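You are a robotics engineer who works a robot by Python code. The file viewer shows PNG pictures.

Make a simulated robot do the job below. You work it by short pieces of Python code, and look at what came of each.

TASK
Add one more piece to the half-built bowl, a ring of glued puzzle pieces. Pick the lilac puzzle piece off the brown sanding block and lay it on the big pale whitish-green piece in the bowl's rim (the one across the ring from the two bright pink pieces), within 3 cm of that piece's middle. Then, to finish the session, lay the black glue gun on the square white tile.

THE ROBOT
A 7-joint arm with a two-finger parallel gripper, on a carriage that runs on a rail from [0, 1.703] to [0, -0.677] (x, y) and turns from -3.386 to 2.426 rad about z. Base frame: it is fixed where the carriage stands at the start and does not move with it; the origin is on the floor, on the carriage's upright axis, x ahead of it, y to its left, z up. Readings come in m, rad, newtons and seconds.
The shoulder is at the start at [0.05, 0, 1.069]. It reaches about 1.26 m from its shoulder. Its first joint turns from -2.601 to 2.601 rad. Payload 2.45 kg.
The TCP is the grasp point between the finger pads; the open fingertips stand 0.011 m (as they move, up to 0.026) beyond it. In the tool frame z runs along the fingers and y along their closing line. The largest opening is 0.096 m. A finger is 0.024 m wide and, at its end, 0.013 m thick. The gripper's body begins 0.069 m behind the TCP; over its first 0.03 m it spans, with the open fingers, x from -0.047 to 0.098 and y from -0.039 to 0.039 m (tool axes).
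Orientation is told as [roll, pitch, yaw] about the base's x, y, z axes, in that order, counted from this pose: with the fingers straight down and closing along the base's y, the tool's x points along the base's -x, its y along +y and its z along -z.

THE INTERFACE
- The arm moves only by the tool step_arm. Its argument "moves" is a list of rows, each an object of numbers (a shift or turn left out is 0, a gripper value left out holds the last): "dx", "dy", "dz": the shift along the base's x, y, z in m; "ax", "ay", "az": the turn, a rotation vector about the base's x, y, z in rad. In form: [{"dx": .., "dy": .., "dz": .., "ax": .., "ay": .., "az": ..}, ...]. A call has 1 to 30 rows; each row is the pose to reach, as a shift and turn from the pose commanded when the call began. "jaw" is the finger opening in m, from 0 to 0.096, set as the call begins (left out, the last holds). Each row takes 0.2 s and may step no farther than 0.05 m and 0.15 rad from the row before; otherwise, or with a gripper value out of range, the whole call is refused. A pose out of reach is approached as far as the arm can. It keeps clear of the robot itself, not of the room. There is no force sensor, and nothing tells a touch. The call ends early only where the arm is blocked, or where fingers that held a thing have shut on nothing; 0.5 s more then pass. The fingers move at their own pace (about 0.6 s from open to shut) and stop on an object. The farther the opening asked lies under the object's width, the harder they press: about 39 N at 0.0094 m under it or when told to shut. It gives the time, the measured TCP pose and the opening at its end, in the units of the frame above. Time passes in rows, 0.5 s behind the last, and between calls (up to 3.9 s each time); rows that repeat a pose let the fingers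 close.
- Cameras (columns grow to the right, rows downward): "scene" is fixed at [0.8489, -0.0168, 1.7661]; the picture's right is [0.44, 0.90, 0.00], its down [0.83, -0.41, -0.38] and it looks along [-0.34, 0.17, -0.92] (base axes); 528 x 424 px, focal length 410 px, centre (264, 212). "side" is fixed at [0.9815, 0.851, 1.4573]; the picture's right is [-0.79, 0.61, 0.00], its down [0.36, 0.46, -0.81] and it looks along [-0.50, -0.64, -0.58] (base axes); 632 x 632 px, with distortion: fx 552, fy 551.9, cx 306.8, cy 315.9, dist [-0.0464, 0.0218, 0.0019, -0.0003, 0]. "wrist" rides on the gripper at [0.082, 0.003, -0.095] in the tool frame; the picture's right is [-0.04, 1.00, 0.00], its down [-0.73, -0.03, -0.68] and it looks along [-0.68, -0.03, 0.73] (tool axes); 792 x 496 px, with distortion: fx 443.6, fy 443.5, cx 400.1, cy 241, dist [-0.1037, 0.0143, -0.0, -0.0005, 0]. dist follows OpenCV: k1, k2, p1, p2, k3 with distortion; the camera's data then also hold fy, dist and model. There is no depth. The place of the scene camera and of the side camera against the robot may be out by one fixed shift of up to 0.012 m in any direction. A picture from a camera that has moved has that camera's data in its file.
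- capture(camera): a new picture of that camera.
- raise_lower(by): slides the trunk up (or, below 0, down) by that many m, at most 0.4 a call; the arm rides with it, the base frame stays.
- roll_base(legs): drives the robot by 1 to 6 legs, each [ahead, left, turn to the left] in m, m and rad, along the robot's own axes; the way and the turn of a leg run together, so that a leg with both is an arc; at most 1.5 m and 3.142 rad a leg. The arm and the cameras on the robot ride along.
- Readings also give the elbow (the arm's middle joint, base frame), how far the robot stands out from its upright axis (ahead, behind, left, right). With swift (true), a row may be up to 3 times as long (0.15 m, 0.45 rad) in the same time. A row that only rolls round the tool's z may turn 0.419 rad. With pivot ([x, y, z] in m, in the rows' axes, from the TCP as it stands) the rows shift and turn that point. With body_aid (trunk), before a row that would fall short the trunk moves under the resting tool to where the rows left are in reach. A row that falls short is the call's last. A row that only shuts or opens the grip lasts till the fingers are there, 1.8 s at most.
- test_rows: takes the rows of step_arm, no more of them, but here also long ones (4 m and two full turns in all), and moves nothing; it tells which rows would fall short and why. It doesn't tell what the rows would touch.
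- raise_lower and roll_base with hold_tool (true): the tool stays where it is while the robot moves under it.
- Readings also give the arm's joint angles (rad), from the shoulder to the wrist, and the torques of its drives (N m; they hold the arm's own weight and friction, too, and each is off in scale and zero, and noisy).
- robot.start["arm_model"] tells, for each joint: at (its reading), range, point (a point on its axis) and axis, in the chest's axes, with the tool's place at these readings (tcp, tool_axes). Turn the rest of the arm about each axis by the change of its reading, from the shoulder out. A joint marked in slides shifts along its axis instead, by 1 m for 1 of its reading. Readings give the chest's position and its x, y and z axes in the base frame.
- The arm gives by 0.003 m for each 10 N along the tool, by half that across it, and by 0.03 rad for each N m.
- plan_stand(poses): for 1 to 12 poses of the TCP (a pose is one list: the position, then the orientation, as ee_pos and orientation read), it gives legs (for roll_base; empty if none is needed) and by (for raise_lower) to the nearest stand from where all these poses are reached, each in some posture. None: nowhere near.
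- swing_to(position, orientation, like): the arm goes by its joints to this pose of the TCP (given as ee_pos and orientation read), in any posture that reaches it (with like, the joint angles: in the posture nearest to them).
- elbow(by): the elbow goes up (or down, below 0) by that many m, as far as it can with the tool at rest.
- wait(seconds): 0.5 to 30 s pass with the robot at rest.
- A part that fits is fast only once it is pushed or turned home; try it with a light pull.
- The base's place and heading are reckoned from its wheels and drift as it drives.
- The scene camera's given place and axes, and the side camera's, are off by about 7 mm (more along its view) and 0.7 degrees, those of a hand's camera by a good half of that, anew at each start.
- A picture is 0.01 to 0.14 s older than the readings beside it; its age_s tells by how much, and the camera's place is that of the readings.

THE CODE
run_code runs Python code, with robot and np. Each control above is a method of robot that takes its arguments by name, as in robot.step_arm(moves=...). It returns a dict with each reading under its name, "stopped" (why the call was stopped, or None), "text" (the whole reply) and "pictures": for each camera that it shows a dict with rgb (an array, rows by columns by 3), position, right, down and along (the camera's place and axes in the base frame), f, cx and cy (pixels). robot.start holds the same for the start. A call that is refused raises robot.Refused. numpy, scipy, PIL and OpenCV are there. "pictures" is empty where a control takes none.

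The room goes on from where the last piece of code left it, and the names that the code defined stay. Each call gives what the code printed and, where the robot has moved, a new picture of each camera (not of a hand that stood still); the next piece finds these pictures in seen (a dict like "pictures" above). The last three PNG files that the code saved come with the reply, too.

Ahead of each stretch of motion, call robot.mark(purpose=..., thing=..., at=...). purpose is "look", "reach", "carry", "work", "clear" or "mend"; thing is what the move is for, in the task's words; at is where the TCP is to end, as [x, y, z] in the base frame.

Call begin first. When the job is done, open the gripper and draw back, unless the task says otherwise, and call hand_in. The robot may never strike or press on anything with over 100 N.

Request:
begin()

```text
The code runs in /workdir/runs/start0.
t: 0.0
ee_pos: [0.3459, 0.5612, 1.0662]
orientation: [-0.001, -0.001, 0.0]
width: 0.0959
joint angles: [-1.087, 1.895, 0.115, 0.094, 0.0, -1.895, 1.086]
joint torques: [2.23, 22.66, 12.01, 10.28, -0.18, -0.13, 0.12]
elbow: [0.3003, 0.4776, 1.2491]
trunk travel left (down, up): [-0.574, 0.136]
robot x, y, heading: [-0.0022, 0.0018, -0.001]
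stands out: [0.395, 0.267, 1.913, 0.887]
chest position: [0.0003, 0.0001, 1.0706]
chest axes: [[1.0, 0.0, 0.0], [0.0, 1.0, 0.0], [0.0, 0.0, 1.0]]
at 0 s; pictures: scene, wrist, side
```

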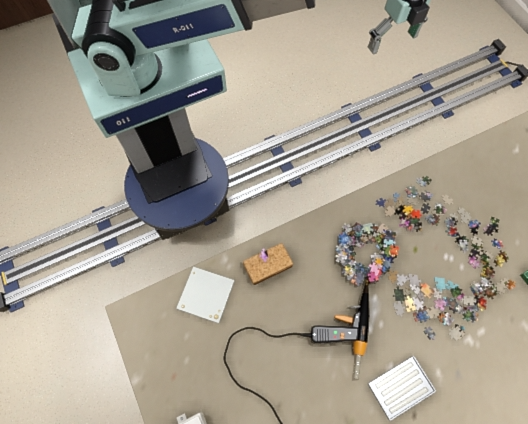

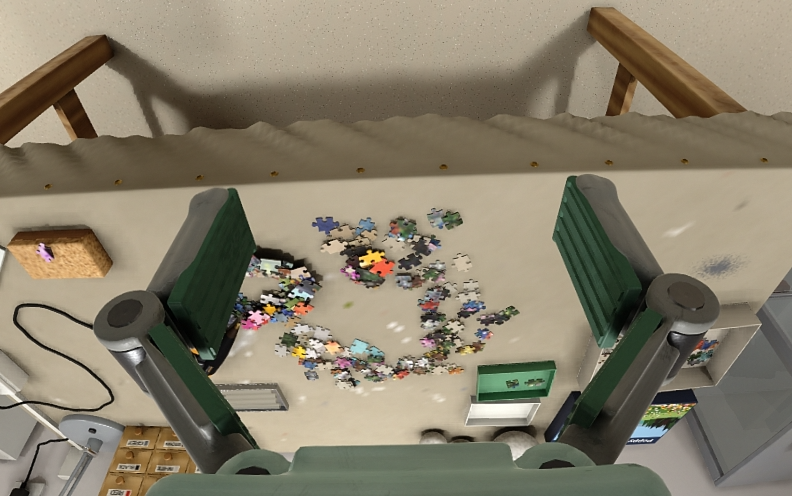

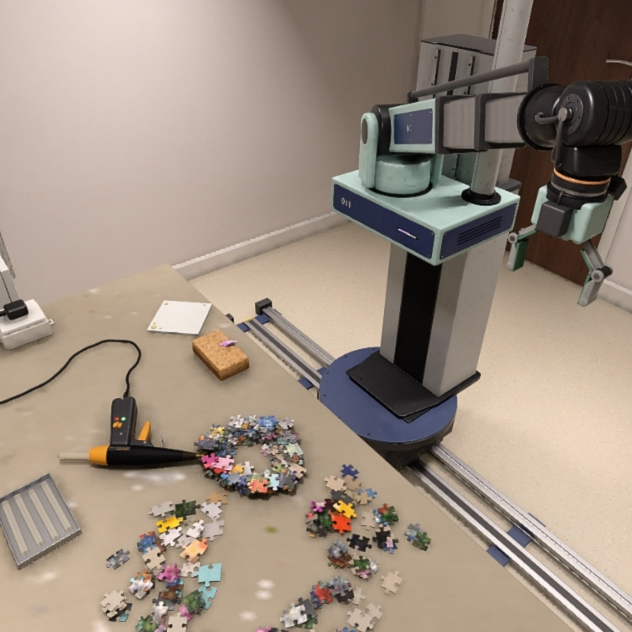

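```python
from PIL import Image
import cv2
S=robot.start
print({k:v for k,v in S.items() if k not in('pictures','text')})
P=S['pictures']
for k,p in P.items(): print(k,{a:b for a,b in p.items() if a!='rgb'})
def crop(p,box,s,name):
    im=Image.fromarray(p['rgb']).crop(box)
    im=im.resize((im.width*s,im.height*s),Image.BICUBIC); im.save(name)
crop(P['scene'],(160,200,450,424),4,'a.png')
crop(P['side'],(40,280,330,520),4,'b.png')
crop(P['wrist'],(0,190,340,420),4,'c.png')
```

```text
{'stopped': None, 't': 0.0, 'ee_pos': [0.3459, 0.5612, 1.0662], 'orientation': [-0.001, -0.001, 0.0], 'width': 0.0959, 'joint angles': [-1.087, 1.895, 0.115, 0.094, 0.0, -1.895, 1.086], 'joint torques': [2.23, 22.66, 12.01, 10.28, -0.18, -0.13, 0.12], 'elbow': [0.3003, 0.4776, 1.2491], 'trunk travel left (down, up)': [-0.574, 0.136], 'robot x, y, heading': [-0.0022, 0.0018, -0.001], 'stands out': [0.395, 0.267, 1.913, 0.887], 'chest position': [0.0003, 0.0001, 1.0706], 'chest axes': [[1.0, 0.0, 0.0], [0.0, 1.0, 0.0], [0.0, 0.0, 1.0]], 'arm_model': {'at': [-1.08647, 1.8949, 0.11537, 0.09425, 0.0, -1.8949, 1.08647], 'range': [[-2.56563, 2.56563], [0.66323, 2.40855], [0.0, 0.29671], [0.0, 0.29671], [-2.86234, 2.86234], [-2.00713, 2.00713], [-3.00197, 3.00197]], 'point': [[0.05, 0.0, -0.13], [0.05, 0.0, 0.0], [0.251, 0.3821, 0.145], [0.3014, 0.4779, 0.1814], [0.3014, 0.4779, 0.1814], [0.3455, 0.5618, 0.2132], [0.3455, 0.5617, 0.1482]], 'axis': [[0.0, 0.0, -1.0], [0.885, -0.4656, 0.0], [0.4413, 0.839, 0.3184], [0.4413, 0.839, 0.3184], [0.4413, 0.839, 0.3184], [0.885, -0.4656, 0.0001], [0.0, 0.0, -1.0]], 'slides': [False, False, True, True, False, False, False], 'tcp': [0.3455, 0.5617, -0.0034], 'tool_axes': [[-1.0, -0.0001, 0.0], [-0.0001, 1.0, 0.0], [0.0, 0.0, -1.0]]}}
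scene {'position': array([ 0.8489, -0.0168,  1.7661]), 'right': array([0.4407, 0.8976, 0.    ]), 'down': array([ 0.8297, -0.4074, -0.3815]), 'along': array([-0.3425,  0.1682, -0.9244]), 'f': 409.7, 'cx': 264.0, 'cy': 212.0, 'age_s': 0.039}
wrist {'position': array([0.2646, 0.5647, 1.1591]), 'right': array([ 3.920e-02,  9.992e-01, -3.000e-04]), 'down': array([ 0.7342, -0.0285,  0.6783]), 'along': array([ 0.6778, -0.0269, -0.7347]), 'f': 443.6, 'cx': 400.1, 'cy': 241.0, 'fy': 443.5, 'dist': array([-0.1037,  0.0143, -0.    , -0.0005,  0.    ]), 'model': 'radial', 'age_s': 0.028}
side {'position': array([0.9815, 0.851 , 1.4573]), 'right': array([-0.7929,  0.6094,  0.    ]), 'down': array([ 0.3553,  0.4623, -0.8125]), 'along': array([-0.4951, -0.6442, -0.583 ]), 'f': 552.0, 'cx': 306.8, 'cy': 315.9, 'fy': 551.9, 'dist': array([-0.0464,  0.0218,  0.0019, -0.0003,  0.    ]), 'model': 'radial', 'age_s': 0.046}
at 0 s; pictures: a.png, b.png, c.png
```

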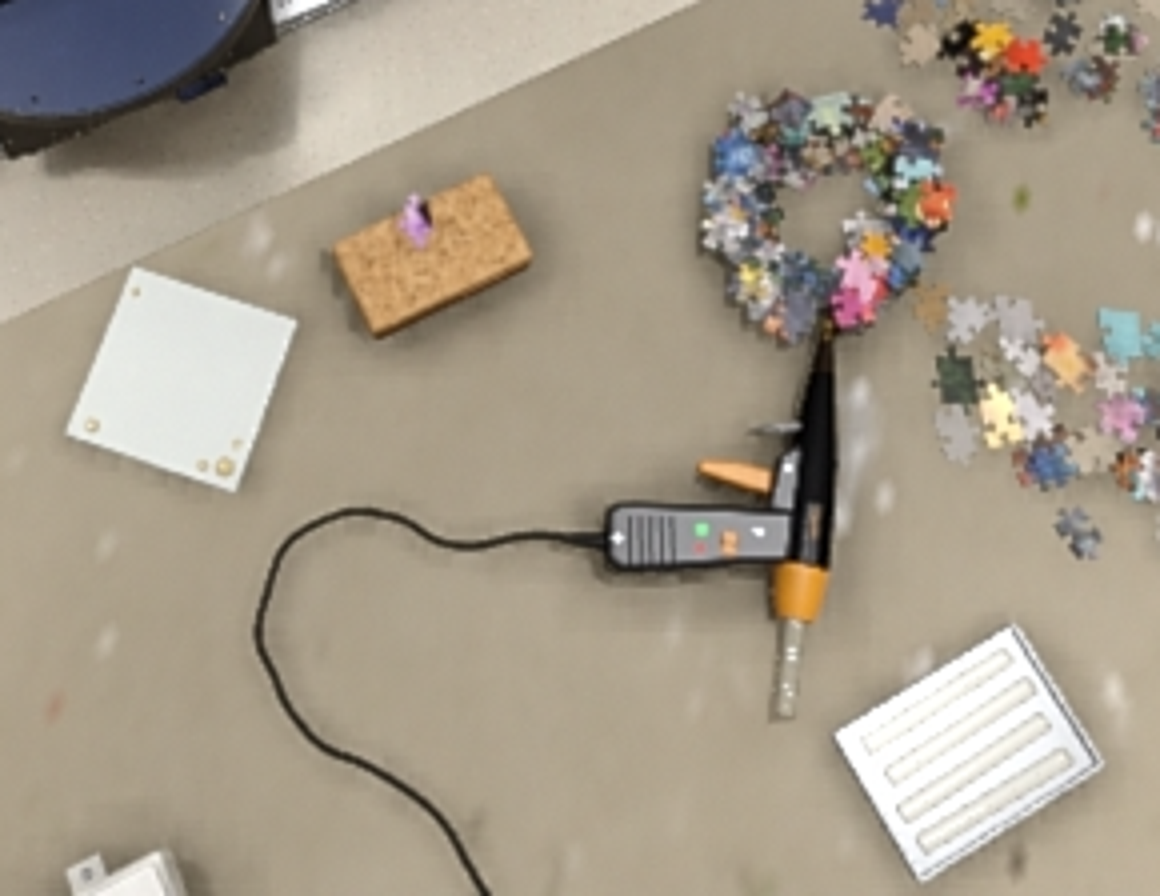

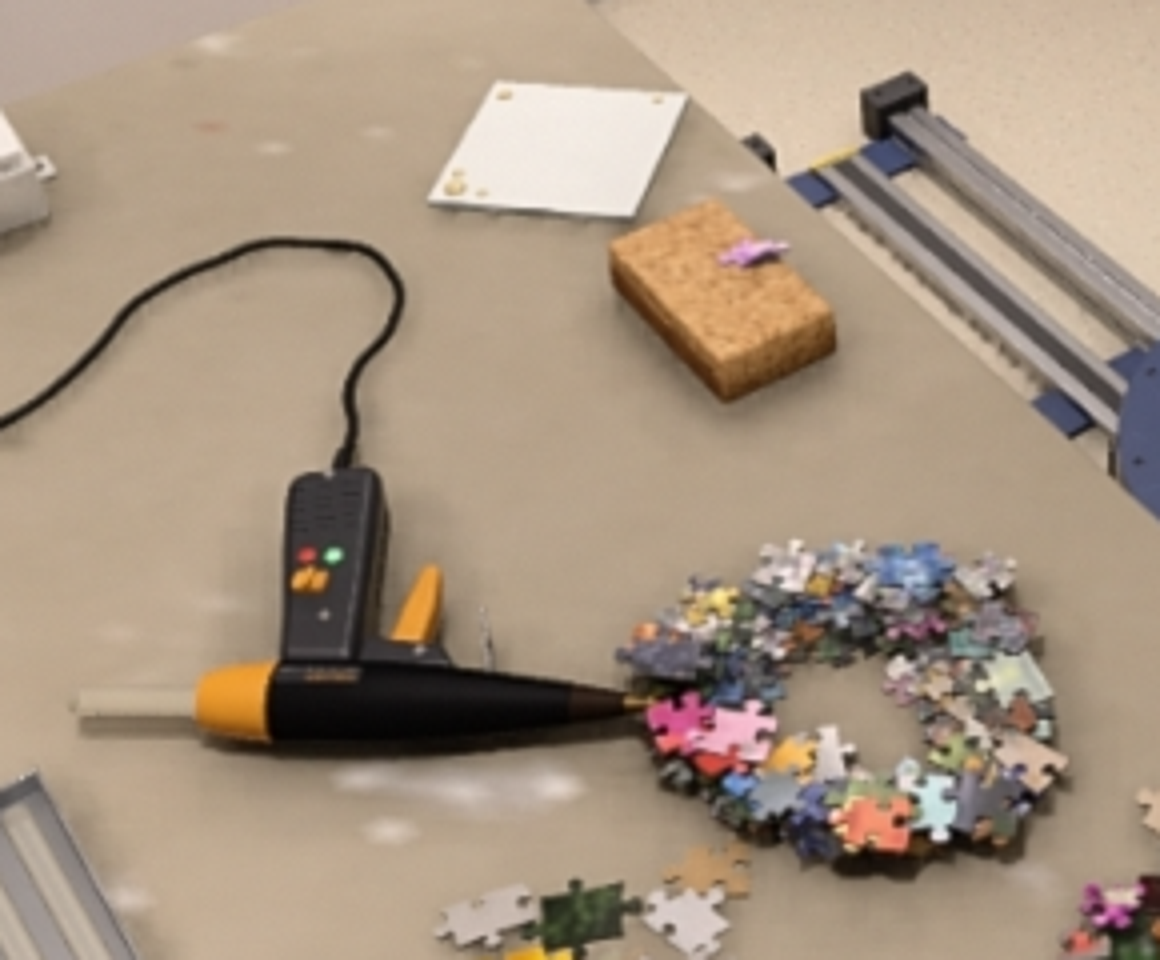

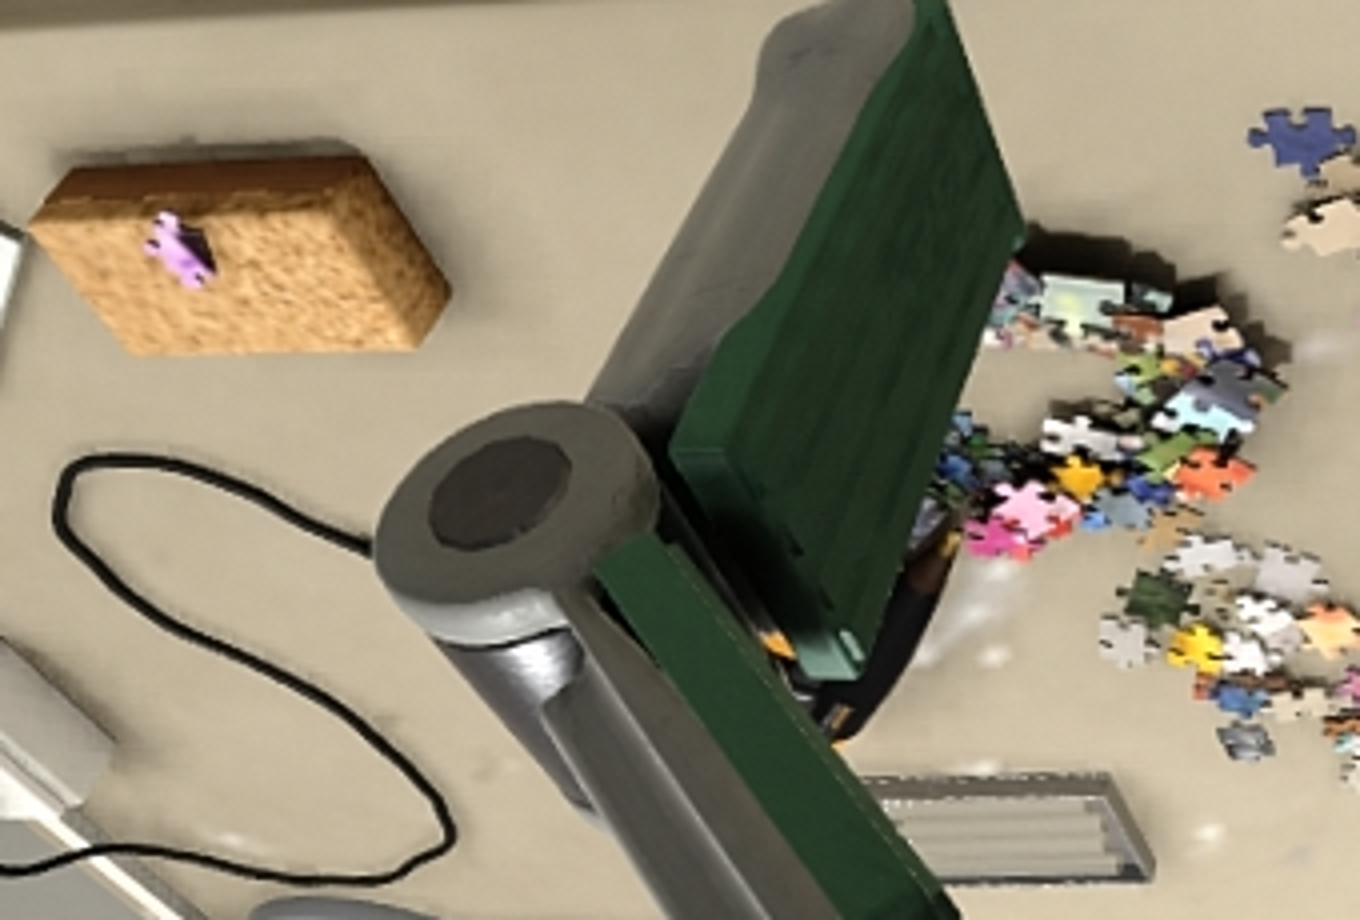

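```python
def Kof(p): return np.array([[p['f'],0,p['cx']],[0,p.get('fy',p['f']),p['cy']],[0,0,1.]])
def Rof(p): return np.array([p['right'],p['down'],p['along']],float)
def ray(p,uv):
    d=p.get('dist',np.zeros(5))
    x=cv2.undistortPointsIter(np.array([[uv]],float),Kof(p),np.array(d,float),None,None,(3,50,1e-9))[0,0]
    v=Rof(p).T@np.array([x[0],x[1],1]); return np.array(p['position'],float),v/np.linalg.norm(v)
def proj(p,X):
    X=np.atleast_2d(np.array(X,float)); Y=(X-p['position'])@Rof(p).T
    return cv2.projectPoints(Y,np.zeros(3),np.zeros(3),Kof(p),np.array(p.get('dist',np.zeros(5)),float))[0][:,0]
def tri(*obs):
    A=np.zeros((3,3));b=np.zeros(3);rs=[ray(p,uv) for p,uv in obs]
    for o,v in rs:
        M=np.eye(3)-np.outer(v,v);A+=M;b+=M@o
    X=np.linalg.solve(A,b)
    return X.round(4),[round(float(np.linalg.norm(np.cross(X-o,v))),4) for o,v in rs]
def onz(p,uv,z):
    o,v=ray(p,uv);return (o+v*(z-o[2])/v[2]).round(4)
sc,sd,w0=P['scene'],P['side'],P['wrist']
A=lambda x,y:(sc,(160+x/4-.5,200+y/4-.5))
B=lambda x,y:(sd,(40+x/4-.5,280+y/4-.5))
C=lambda x,y:(w0,(0+x/4-.5,190+y/4-.5))
for n,o in dict(t1=(A(135,267),B(688,94)),t2=(A(297,322),B(633,216)),t3=(A(236,491),B(429,202)),t4=(A(67,433),B(497,82)),
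 b1=(A(333,247),B(713,198),C(30,228)),b2=(A(488,175),B(835,310),C(322,207)),b3=(A(531,258),B(727,365),C(415,350)),b4=(A(375,333),B(610,245),C(130,354)),
 lil=(A(416,220),B(753,253),C(178,250)),green=(A(830,112),B(1015,680),C(1082,303)),pink=(A(860,275),B(738,730),C(1035,510)),orange=(A(936,203),B(875,822),C(1212,475)),
 led=(A(702,529),B(333,555)),red=(A(700,548),B(306,555)),stick=(A(784,716),B(76,706)),tip=(A(828,318),B(650,703)),cord=(A(603,540),B(343,466)),trig=(A(700,467),B(433,567)),
 yel=(A(998,415),C(1195,648)),dg=(A(957,377),B(580,912),C(1160,597))).items(): print(n,*tri(*o))
def multi(items,name,s=14):
    ims=[Image.fromarray(p['rgb']).crop(b).resize(((b[2]-b[0])*s,(b[3]-b[1])*s),Image.BICUBIC) for p,b in items]
    W=Image.new('RGB',(sum(i.width for i in ims),max(i.height for i in ims)));x=0
    for i in ims: W.paste(i,(x,0));x+=i.width
    W.save(name)
multi([(sc,(248,239,280,271)),(sd,(212,327,244,359)),(w0,(29,236,61,268))],'a.png',16)
```

```text
t1 [ 0.5404 -0.0585  0.7831] [0.0028, 0.0028]
t2 [0.6149 0.0168 0.7802] [0.0029, 0.0029]
t3 [ 0.6913 -0.057   0.7804] [0.0038, 0.0038]
t4 [ 0.6168 -0.1332  0.7828] [0.0036, 0.0036]
b1 [0.5892 0.0577 0.7977] [0.0056, 0.0054, 0.0082]
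b2 [0.587  0.1638 0.795 ] [0.0037, 0.0048, 0.007]
b3 [0.6464 0.1644 0.7956] [0.005, 0.0028, 0.0066]
b4 [0.647  0.0577 0.7969] [0.0047, 0.0044, 0.0067]
lil [0.5971 0.1101 0.8008] [0.0057, 0.005, 0.0075]
green [0.6437 0.3829 0.7837] [0.0057, 0.0043, 0.0073]
pink [0.7433 0.3418 0.7867] [0.0055, 0.0053, 0.0076]
orange [0.7249 0.4085 0.787 ] [0.0052, 0.0051, 0.0071]
led [0.8316 0.1726 0.8035] [0.0047, 0.0047]
red [0.8402 0.1663 0.8038] [0.0048, 0.0048]
stick [0.9388 0.1676 0.7831] [0.0051, 0.0051]
tip [0.7593 0.3051 0.7875] [0.0063, 0.0063]
cord [0.8093 0.1204 0.7988] [0.002, 0.002]
trig [0.7996 0.1914 0.7915] [0.0037, 0.0037]
yel [0.8494 0.3777 0.77  ] [0.0048, 0.0048]
dg [0.8227 0.3661 0.7688] [0.0061, 0.0073, 0.0072]
at 0 s; pictures: a.png
```

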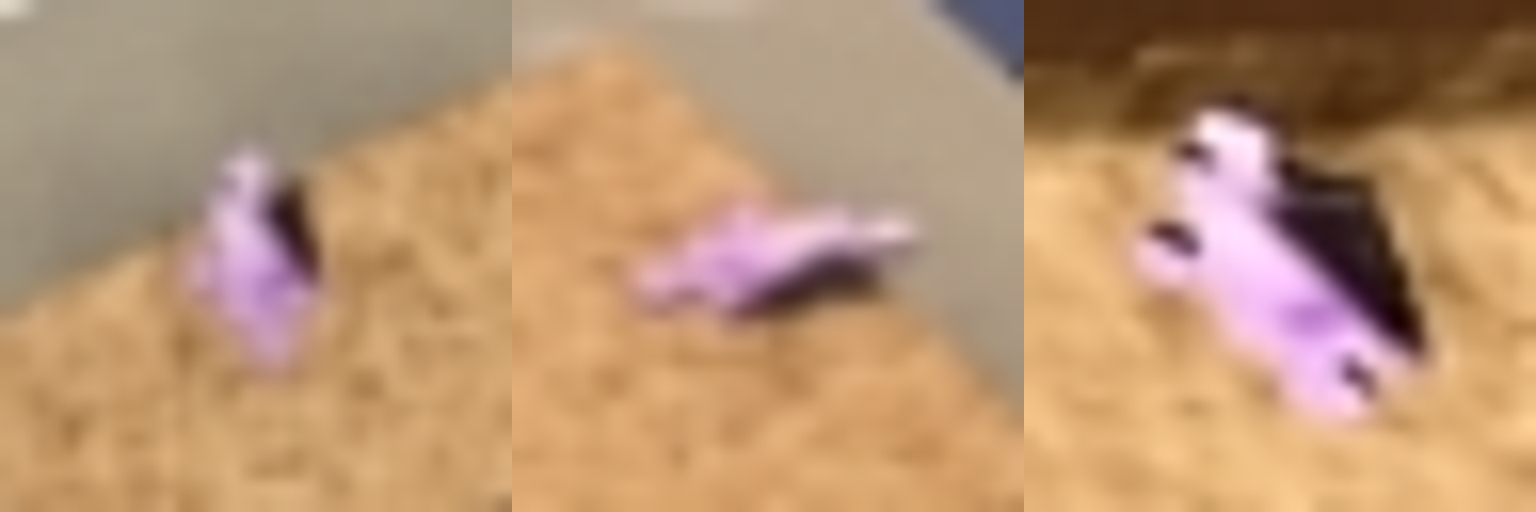

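```python
def ortho(p,c,z,half=0.03,n=500,grid=0.01):
    # picture: right=+y, down=+x
    t=(np.arange(n)+.5)/n*2*half-half
    Y,X=np.meshgrid(c[1]+t,c[0]+t)
    uv=proj(p,np.c_[X.ravel(),Y.ravel(),np.full(X.size,z)]).reshape(n,n,2).astype(np.float32)
    im=cv2.remap(np.ascontiguousarray(p['rgb']),uv[...,0],uv[...,1],cv2.INTER_CUBIC)
    if grid:
        for g in np.arange(np.ceil((c[0]-half)/grid),(c[0]+half)/grid)*grid:
            r=int((g-c[0]+half)/2/half*n);cv2.line(im,(0,r),(10,r),(0,0,255),1);cv2.putText(im,'%.2f'%g,(12,r+4),0,.4,(0,0,255),1)
            for h in np.arange(np.ceil((c[1]-half)/grid),(c[1]+half)/grid)*grid:
                q=int((h-c[1]+half)/2/half*n);cv2.circle(im,(q,r),1,(0,0,255),-1)
        for h in np.arange(np.ceil((c[1]-half)/grid),(c[1]+half)/grid)*grid:
            q=int((h-c[1]+half)/2/half*n);cv2.line(im,(q,0),(q,10),(0,0,255),1);cv2.putText(im,'%.2f'%h,(q-14,22),0,.4,(0,0,255),1)
    return im
Image.fromarray(np.hstack([ortho(p,(.6,.11),.8,.04) for p in (sc,sd,w0)])).save('a.png')
Image.fromarray(np.hstack([ortho(p,(.7,.35),.787,.1,600,.02) for p in (sc,sd,w0)])).save('b.png')
print(robot.test_rows(moves=[dict(dx=.23,dy=-.45,dz=-.17),dict(dx=.25,dy=-.45,dz=-.26),dict(dx=.3,dy=-.18,dz=-.26),dict(dx=.5,dy=-.37,dz=-.28),dict(dx=.27,dy=-.62,dz=-.26)])['text'])
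```

```text
every row is in reach
at 0 s; pictures: scene, wrist, side, a.png, b.png
```

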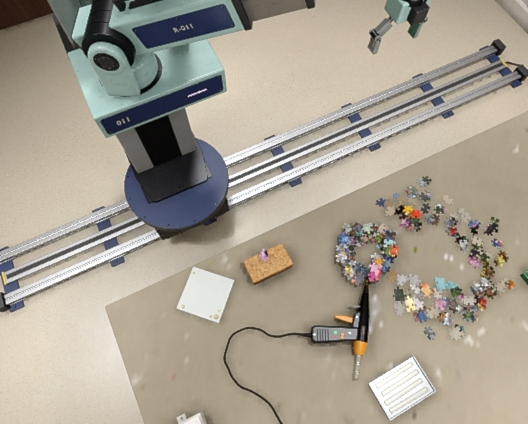

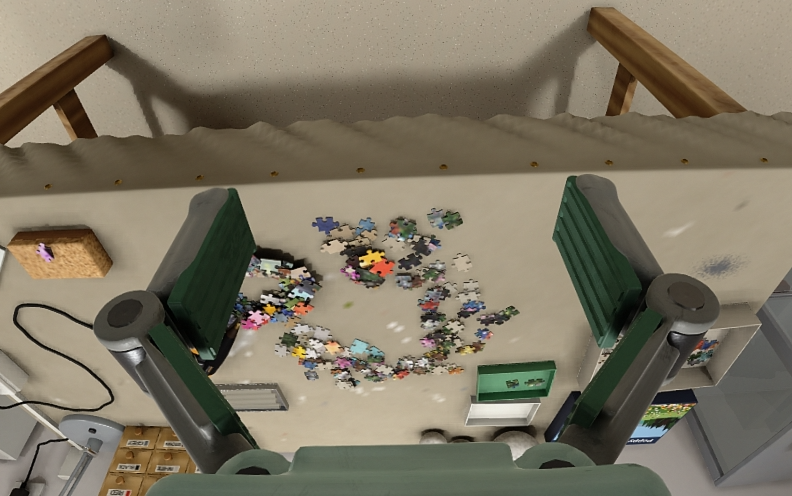

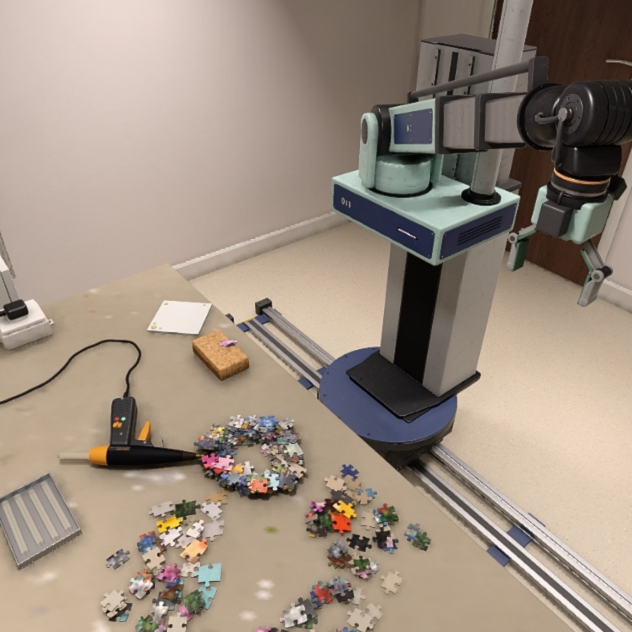

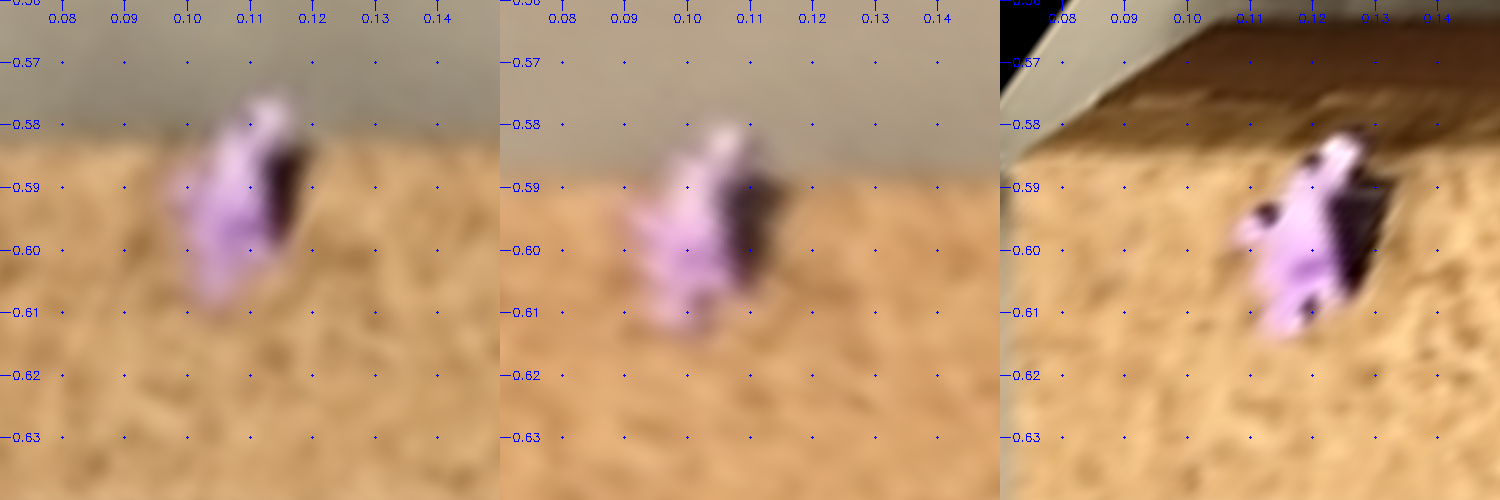

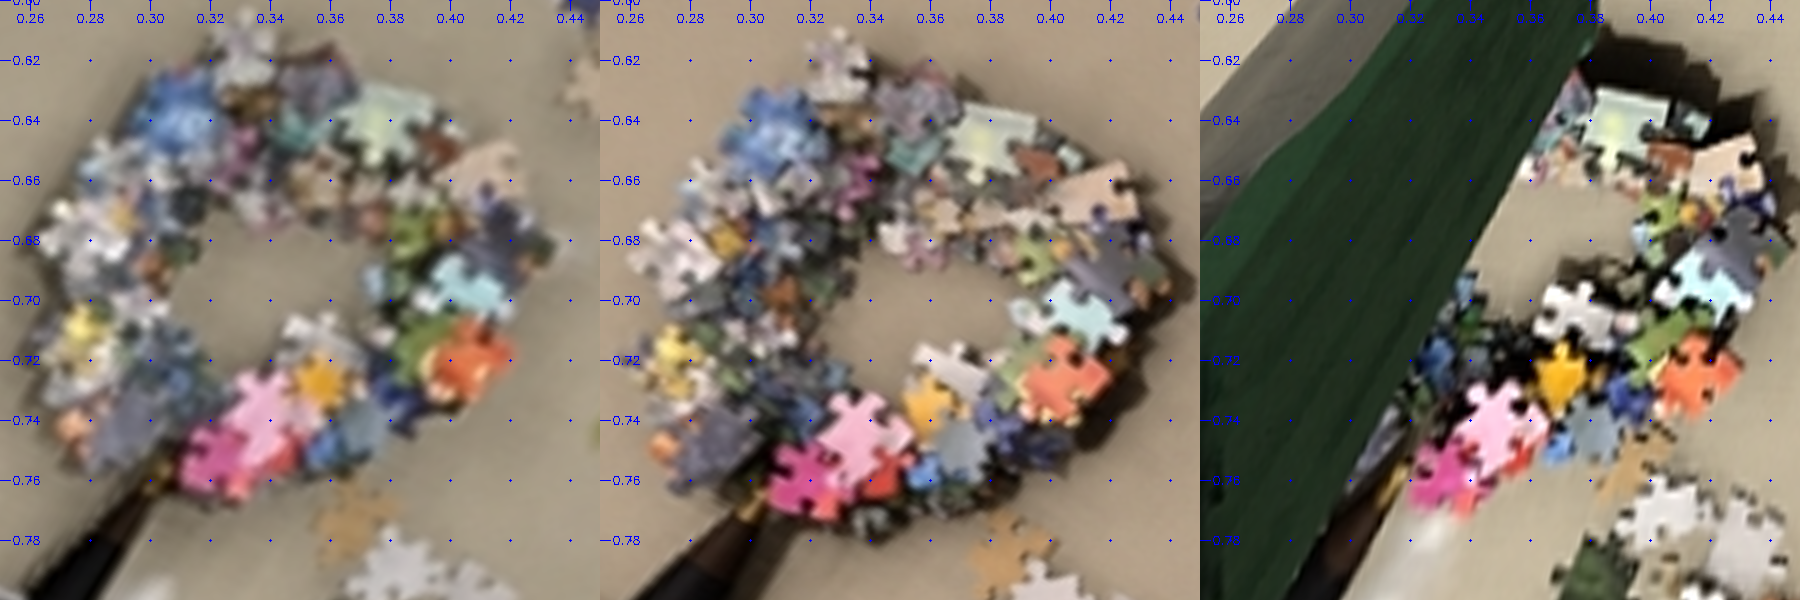

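```python
from scipy.spatial.transform import Rotation as Rot, Slerp
from scipy.interpolate import PchipInterpolator
cmd=dict(p=np.array([0.3458,0.5615,1.0667]),R=Rot.identity())
log=[S]
def RY(yaw,pitch=0,roll=0): return Rot.from_euler('xyz',[roll,pitch,yaw],degrees=True)
def rows_for(pts,R=None,step=0.035,astep=0.1,n=None,rot_span=(0,1)):
    pts=np.vstack([cmd['p']]+[np.array(q,float) for q in pts]); R=cmd['R'] if R is None else R
    rv=(R*cmd['R'].inv()).as_rotvec()
    s=np.r_[0,np.cumsum(np.linalg.norm(np.diff(pts,axis=0),axis=1)+1e-9)]
    f=PchipInterpolator(s,pts)
    if n is None: n=int(max(2,np.ceil(1.3*s[-1]/step),np.ceil(1.3*np.linalg.norm(rv)/astep/(rot_span[1]-rot_span[0]))))
    t=np.arange(1,n+1)/n; u=0.45*t+0.55*(3*t**2-2*t**3)
    rows=[]
    for k in u:
        d=f(k*s[-1])-cmd['p']; a=rv*np.clip((k-rot_span[0])/(rot_span[1]-rot_span[0]),0,1)
        rows.append(dict(zip(('dx','dy','dz','ax','ay','az'),map(float,np.r_[d,a]))))
    return rows,pts[-1],R
def go(pts,R=None,jaw=None,**kw):
    rows,p,R=rows_for(pts,R,**kw)
    r=robot.step_arm(moves=rows,**({} if jaw is None else dict(jaw=jaw)))
    cmd['p'],cmd['R']=p,R; log.append(r); print(len(log)-1,'cmd',p.round(4)); print(r['text']); return r
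robot.mark(purpose='reach',thing='lilac puzzle piece',at=[0.597,0.112,0.825])
r=go([(0.49,0.32,0.975)],RY(-10))
```

```text
1 cmd [0.49  0.32  0.975]
t: 2.8
ee_pos: [0.4897, 0.3196, 0.9728]
orientation: [0.0, -0.002, -0.176]
width: 0.0959
joint angles: [-0.63, 1.791, 0.058, 0.038, 0.0, -1.789, 0.803]
joint torques: [1.71, 19.94, 7.54, 7.79, -0.29, -0.05, 0.19]
elbow: [0.4114, 0.263, 1.1672]
joints allow a turn about the tool's z of: [2.094, -3.665]
trunk travel left (down, up): [-0.574, 0.136]
robot x, y, heading: [-0.0022, 0.0018, -0.001]
stands out: [0.541, 0.267, 1.913, 0.887]
chest position: [0.0002, 0.0001, 1.0706]
chest axes: [[1.0, 0.0, 0.0001], [0.0, 1.0, 0.0], [-0.0001, 0.0, 1.0]]
at 3 s; pictures: scene, wrist, side
```

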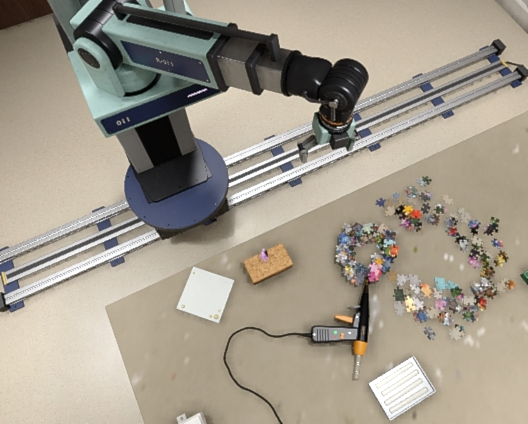

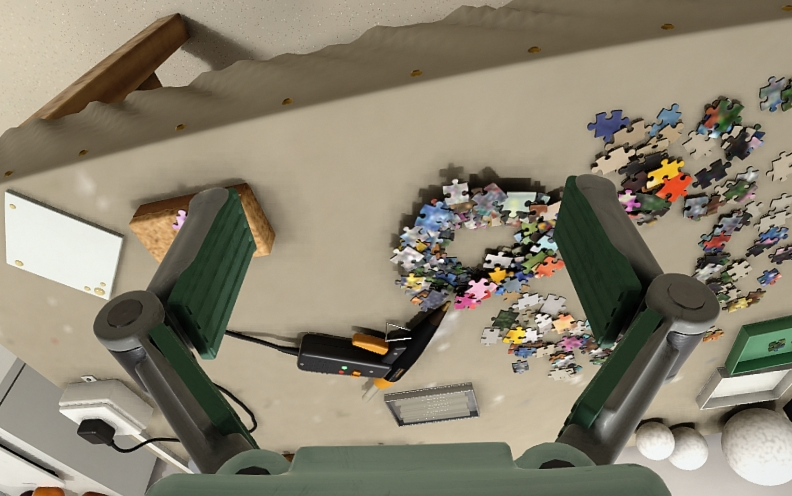

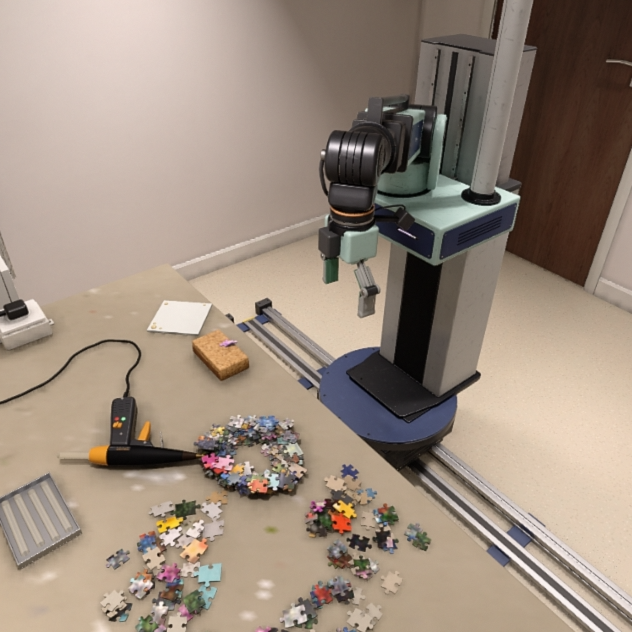

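```python
V={0:P,1:seen}
w1=seen['wrist']
r=go([(0.575,0.15,0.91),(0.594,0.115,0.872)],RY(-19),jaw=0.036)
```

```text
2 cmd [0.594 0.115 0.872]
t: 5.2
ee_pos: [0.5934, 0.1155, 0.8713]
orientation: [0.004, 0.0, -0.335]
width: 0.0366
joint angles: [-0.208, 1.604, 0.058, 0.038, 0.005, -1.604, 0.541]
joint torques: [2.59, 19.89, -0.26, 2.08, -0.28, -0.05, 0.1]
elbow: [0.4966, 0.0954, 1.0827]
joints allow a turn about the tool's z of: [2.443, -3.491]
trunk travel left (down, up): [-0.574, 0.136]
robot x, y, heading: [-0.0022, 0.0018, -0.001]
stands out: [0.644, 0.267, 1.913, 0.887]
chest position: [0.0002, 0.0001, 1.0706]
chest axes: [[1.0, 0.0, 0.0001], [0.0, 1.0, 0.0], [-0.0001, 0.0, 1.0]]
at 5 s; pictures: scene, wrist, side
```

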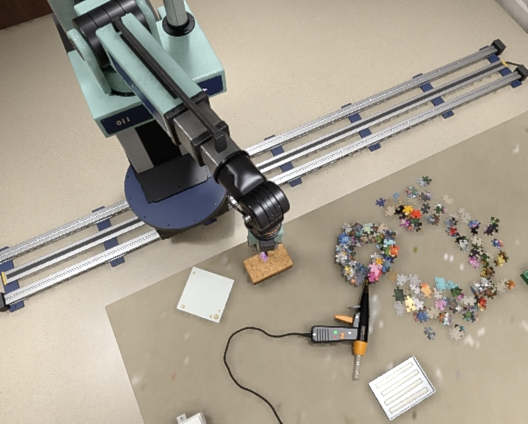

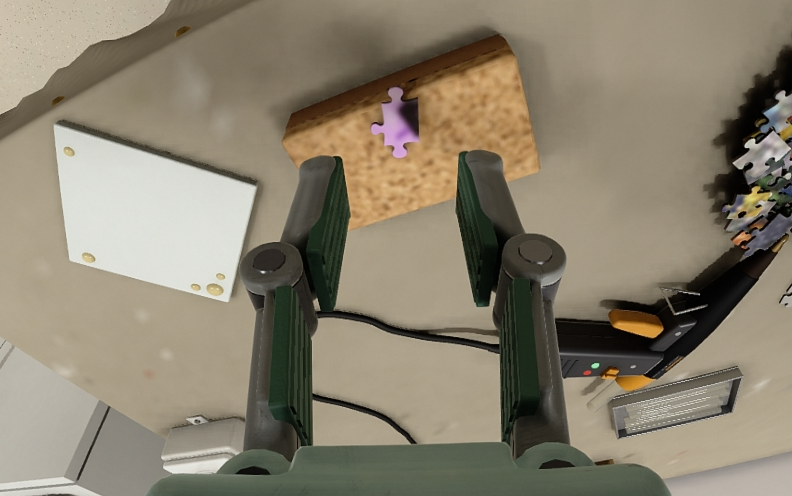

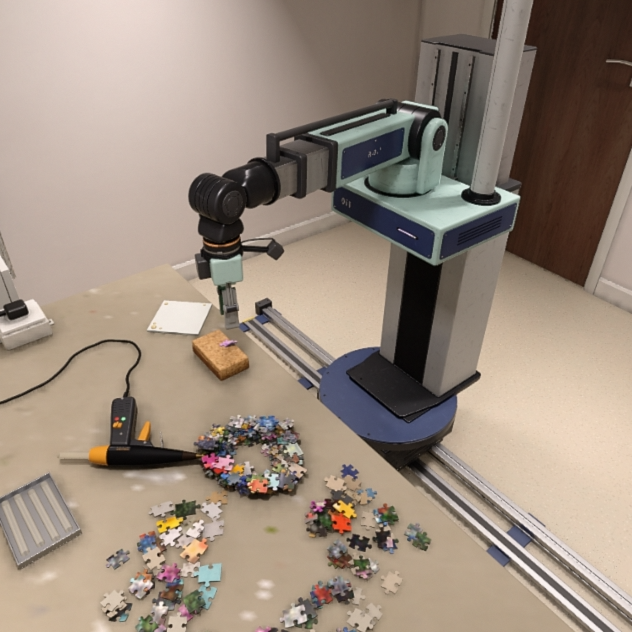

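```python
V[2]=seen; w2=seen['wrist']
print({a:b for a,b in w2.items() if a!='rgb'})
crop(w2,(270,20,560,320),4,'a.png')
crop(w2,(40,105,280,315),4,'b.png')
crop(w1,(0,170,290,310),5,'c.png')
```

```text
{'position': array([0.5178, 0.1452, 0.9657]), 'right': array([0.3652, 0.9309, 0.0046]), 'down': array([ 0.683 , -0.2713,  0.6783]), 'along': array([ 0.6326, -0.2445, -0.7348]), 'f': 443.6, 'cx': 400.1, 'cy': 241.0, 'fy': 443.5, 'dist': array([-0.1037,  0.0143, -0.    , -0.0005,  0.    ]), 'model': 'radial', 'age_s': 0.033}
at 5 s; pictures: a.png, b.png, c.png
```

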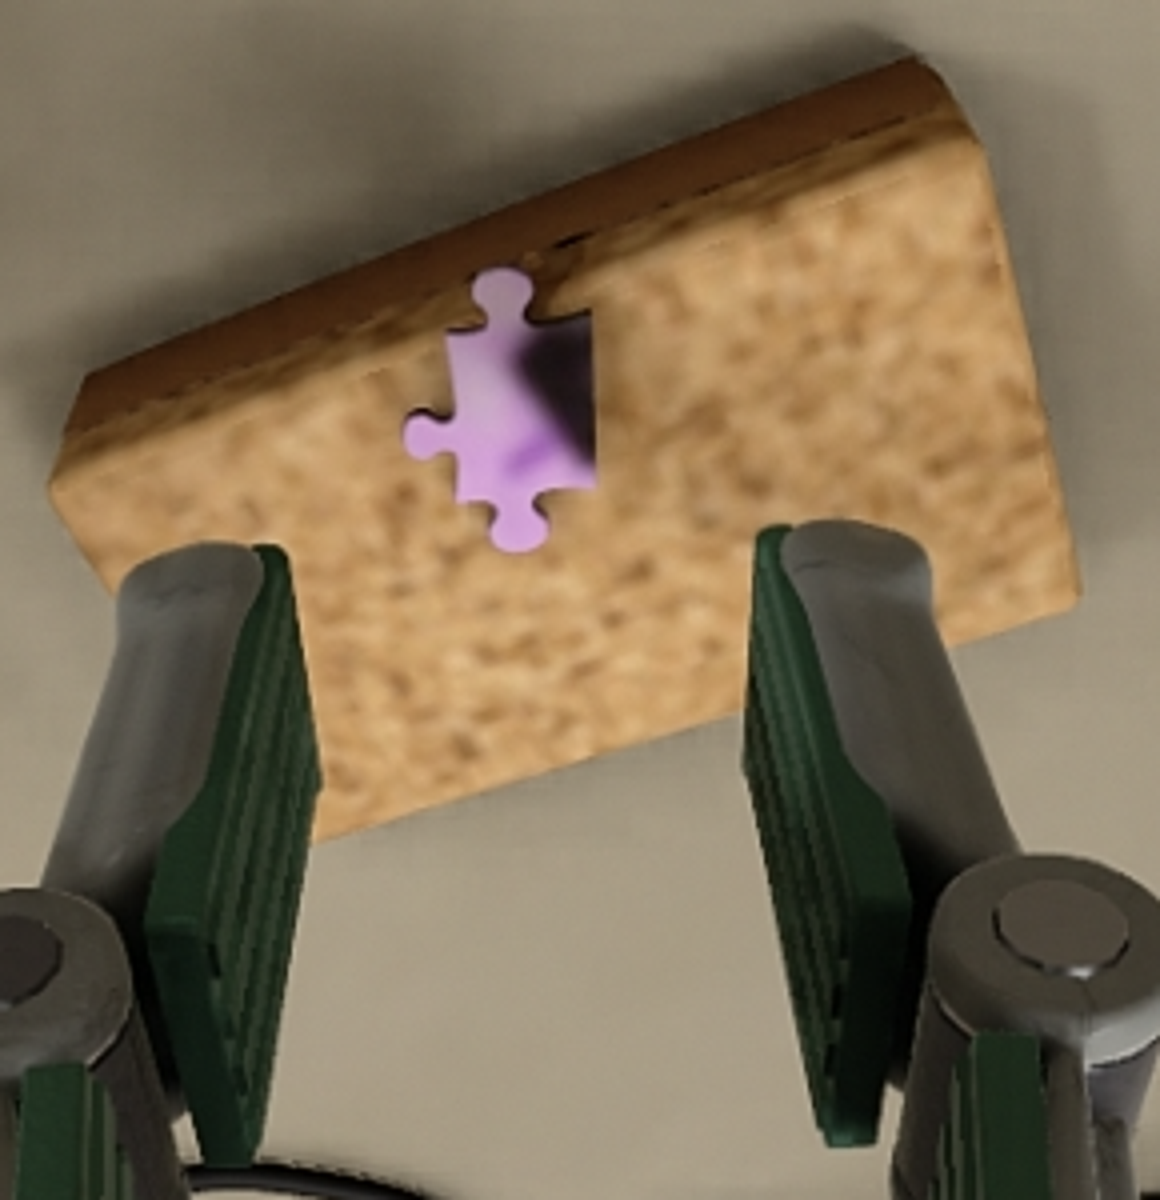

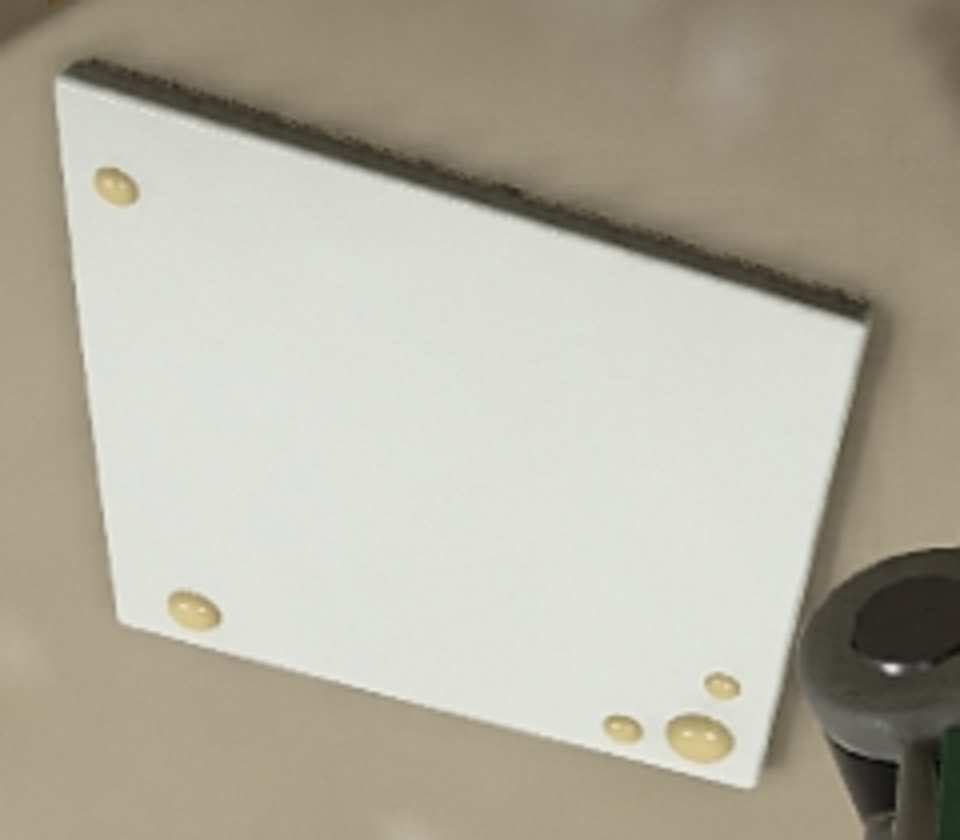

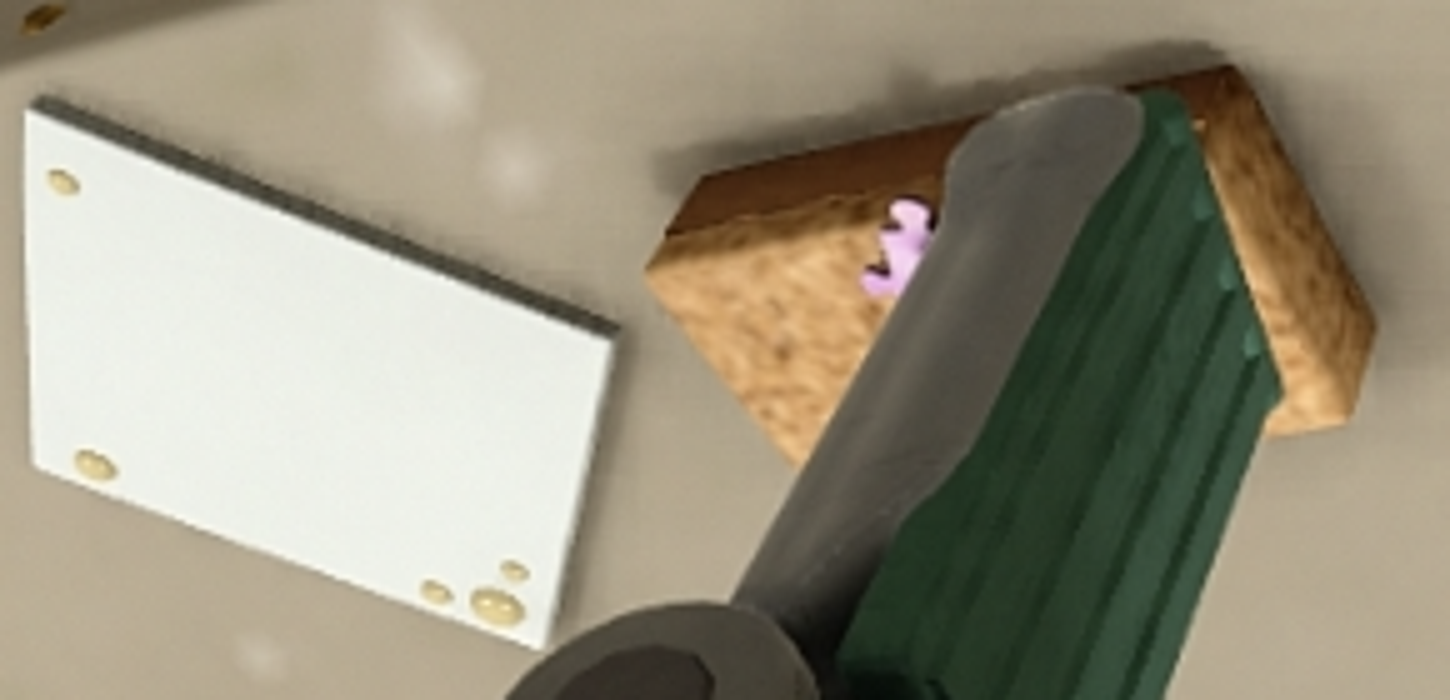

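```python
crop(w1,(280,160,620,440),4,'a.png')
crop(w2,(540,180,792,450),4,'b.png')
crop(seen['side'],(180,240,290,390),7,'c.png')
```

```text
at 5 s; pictures: a.png, b.png, c.png
```

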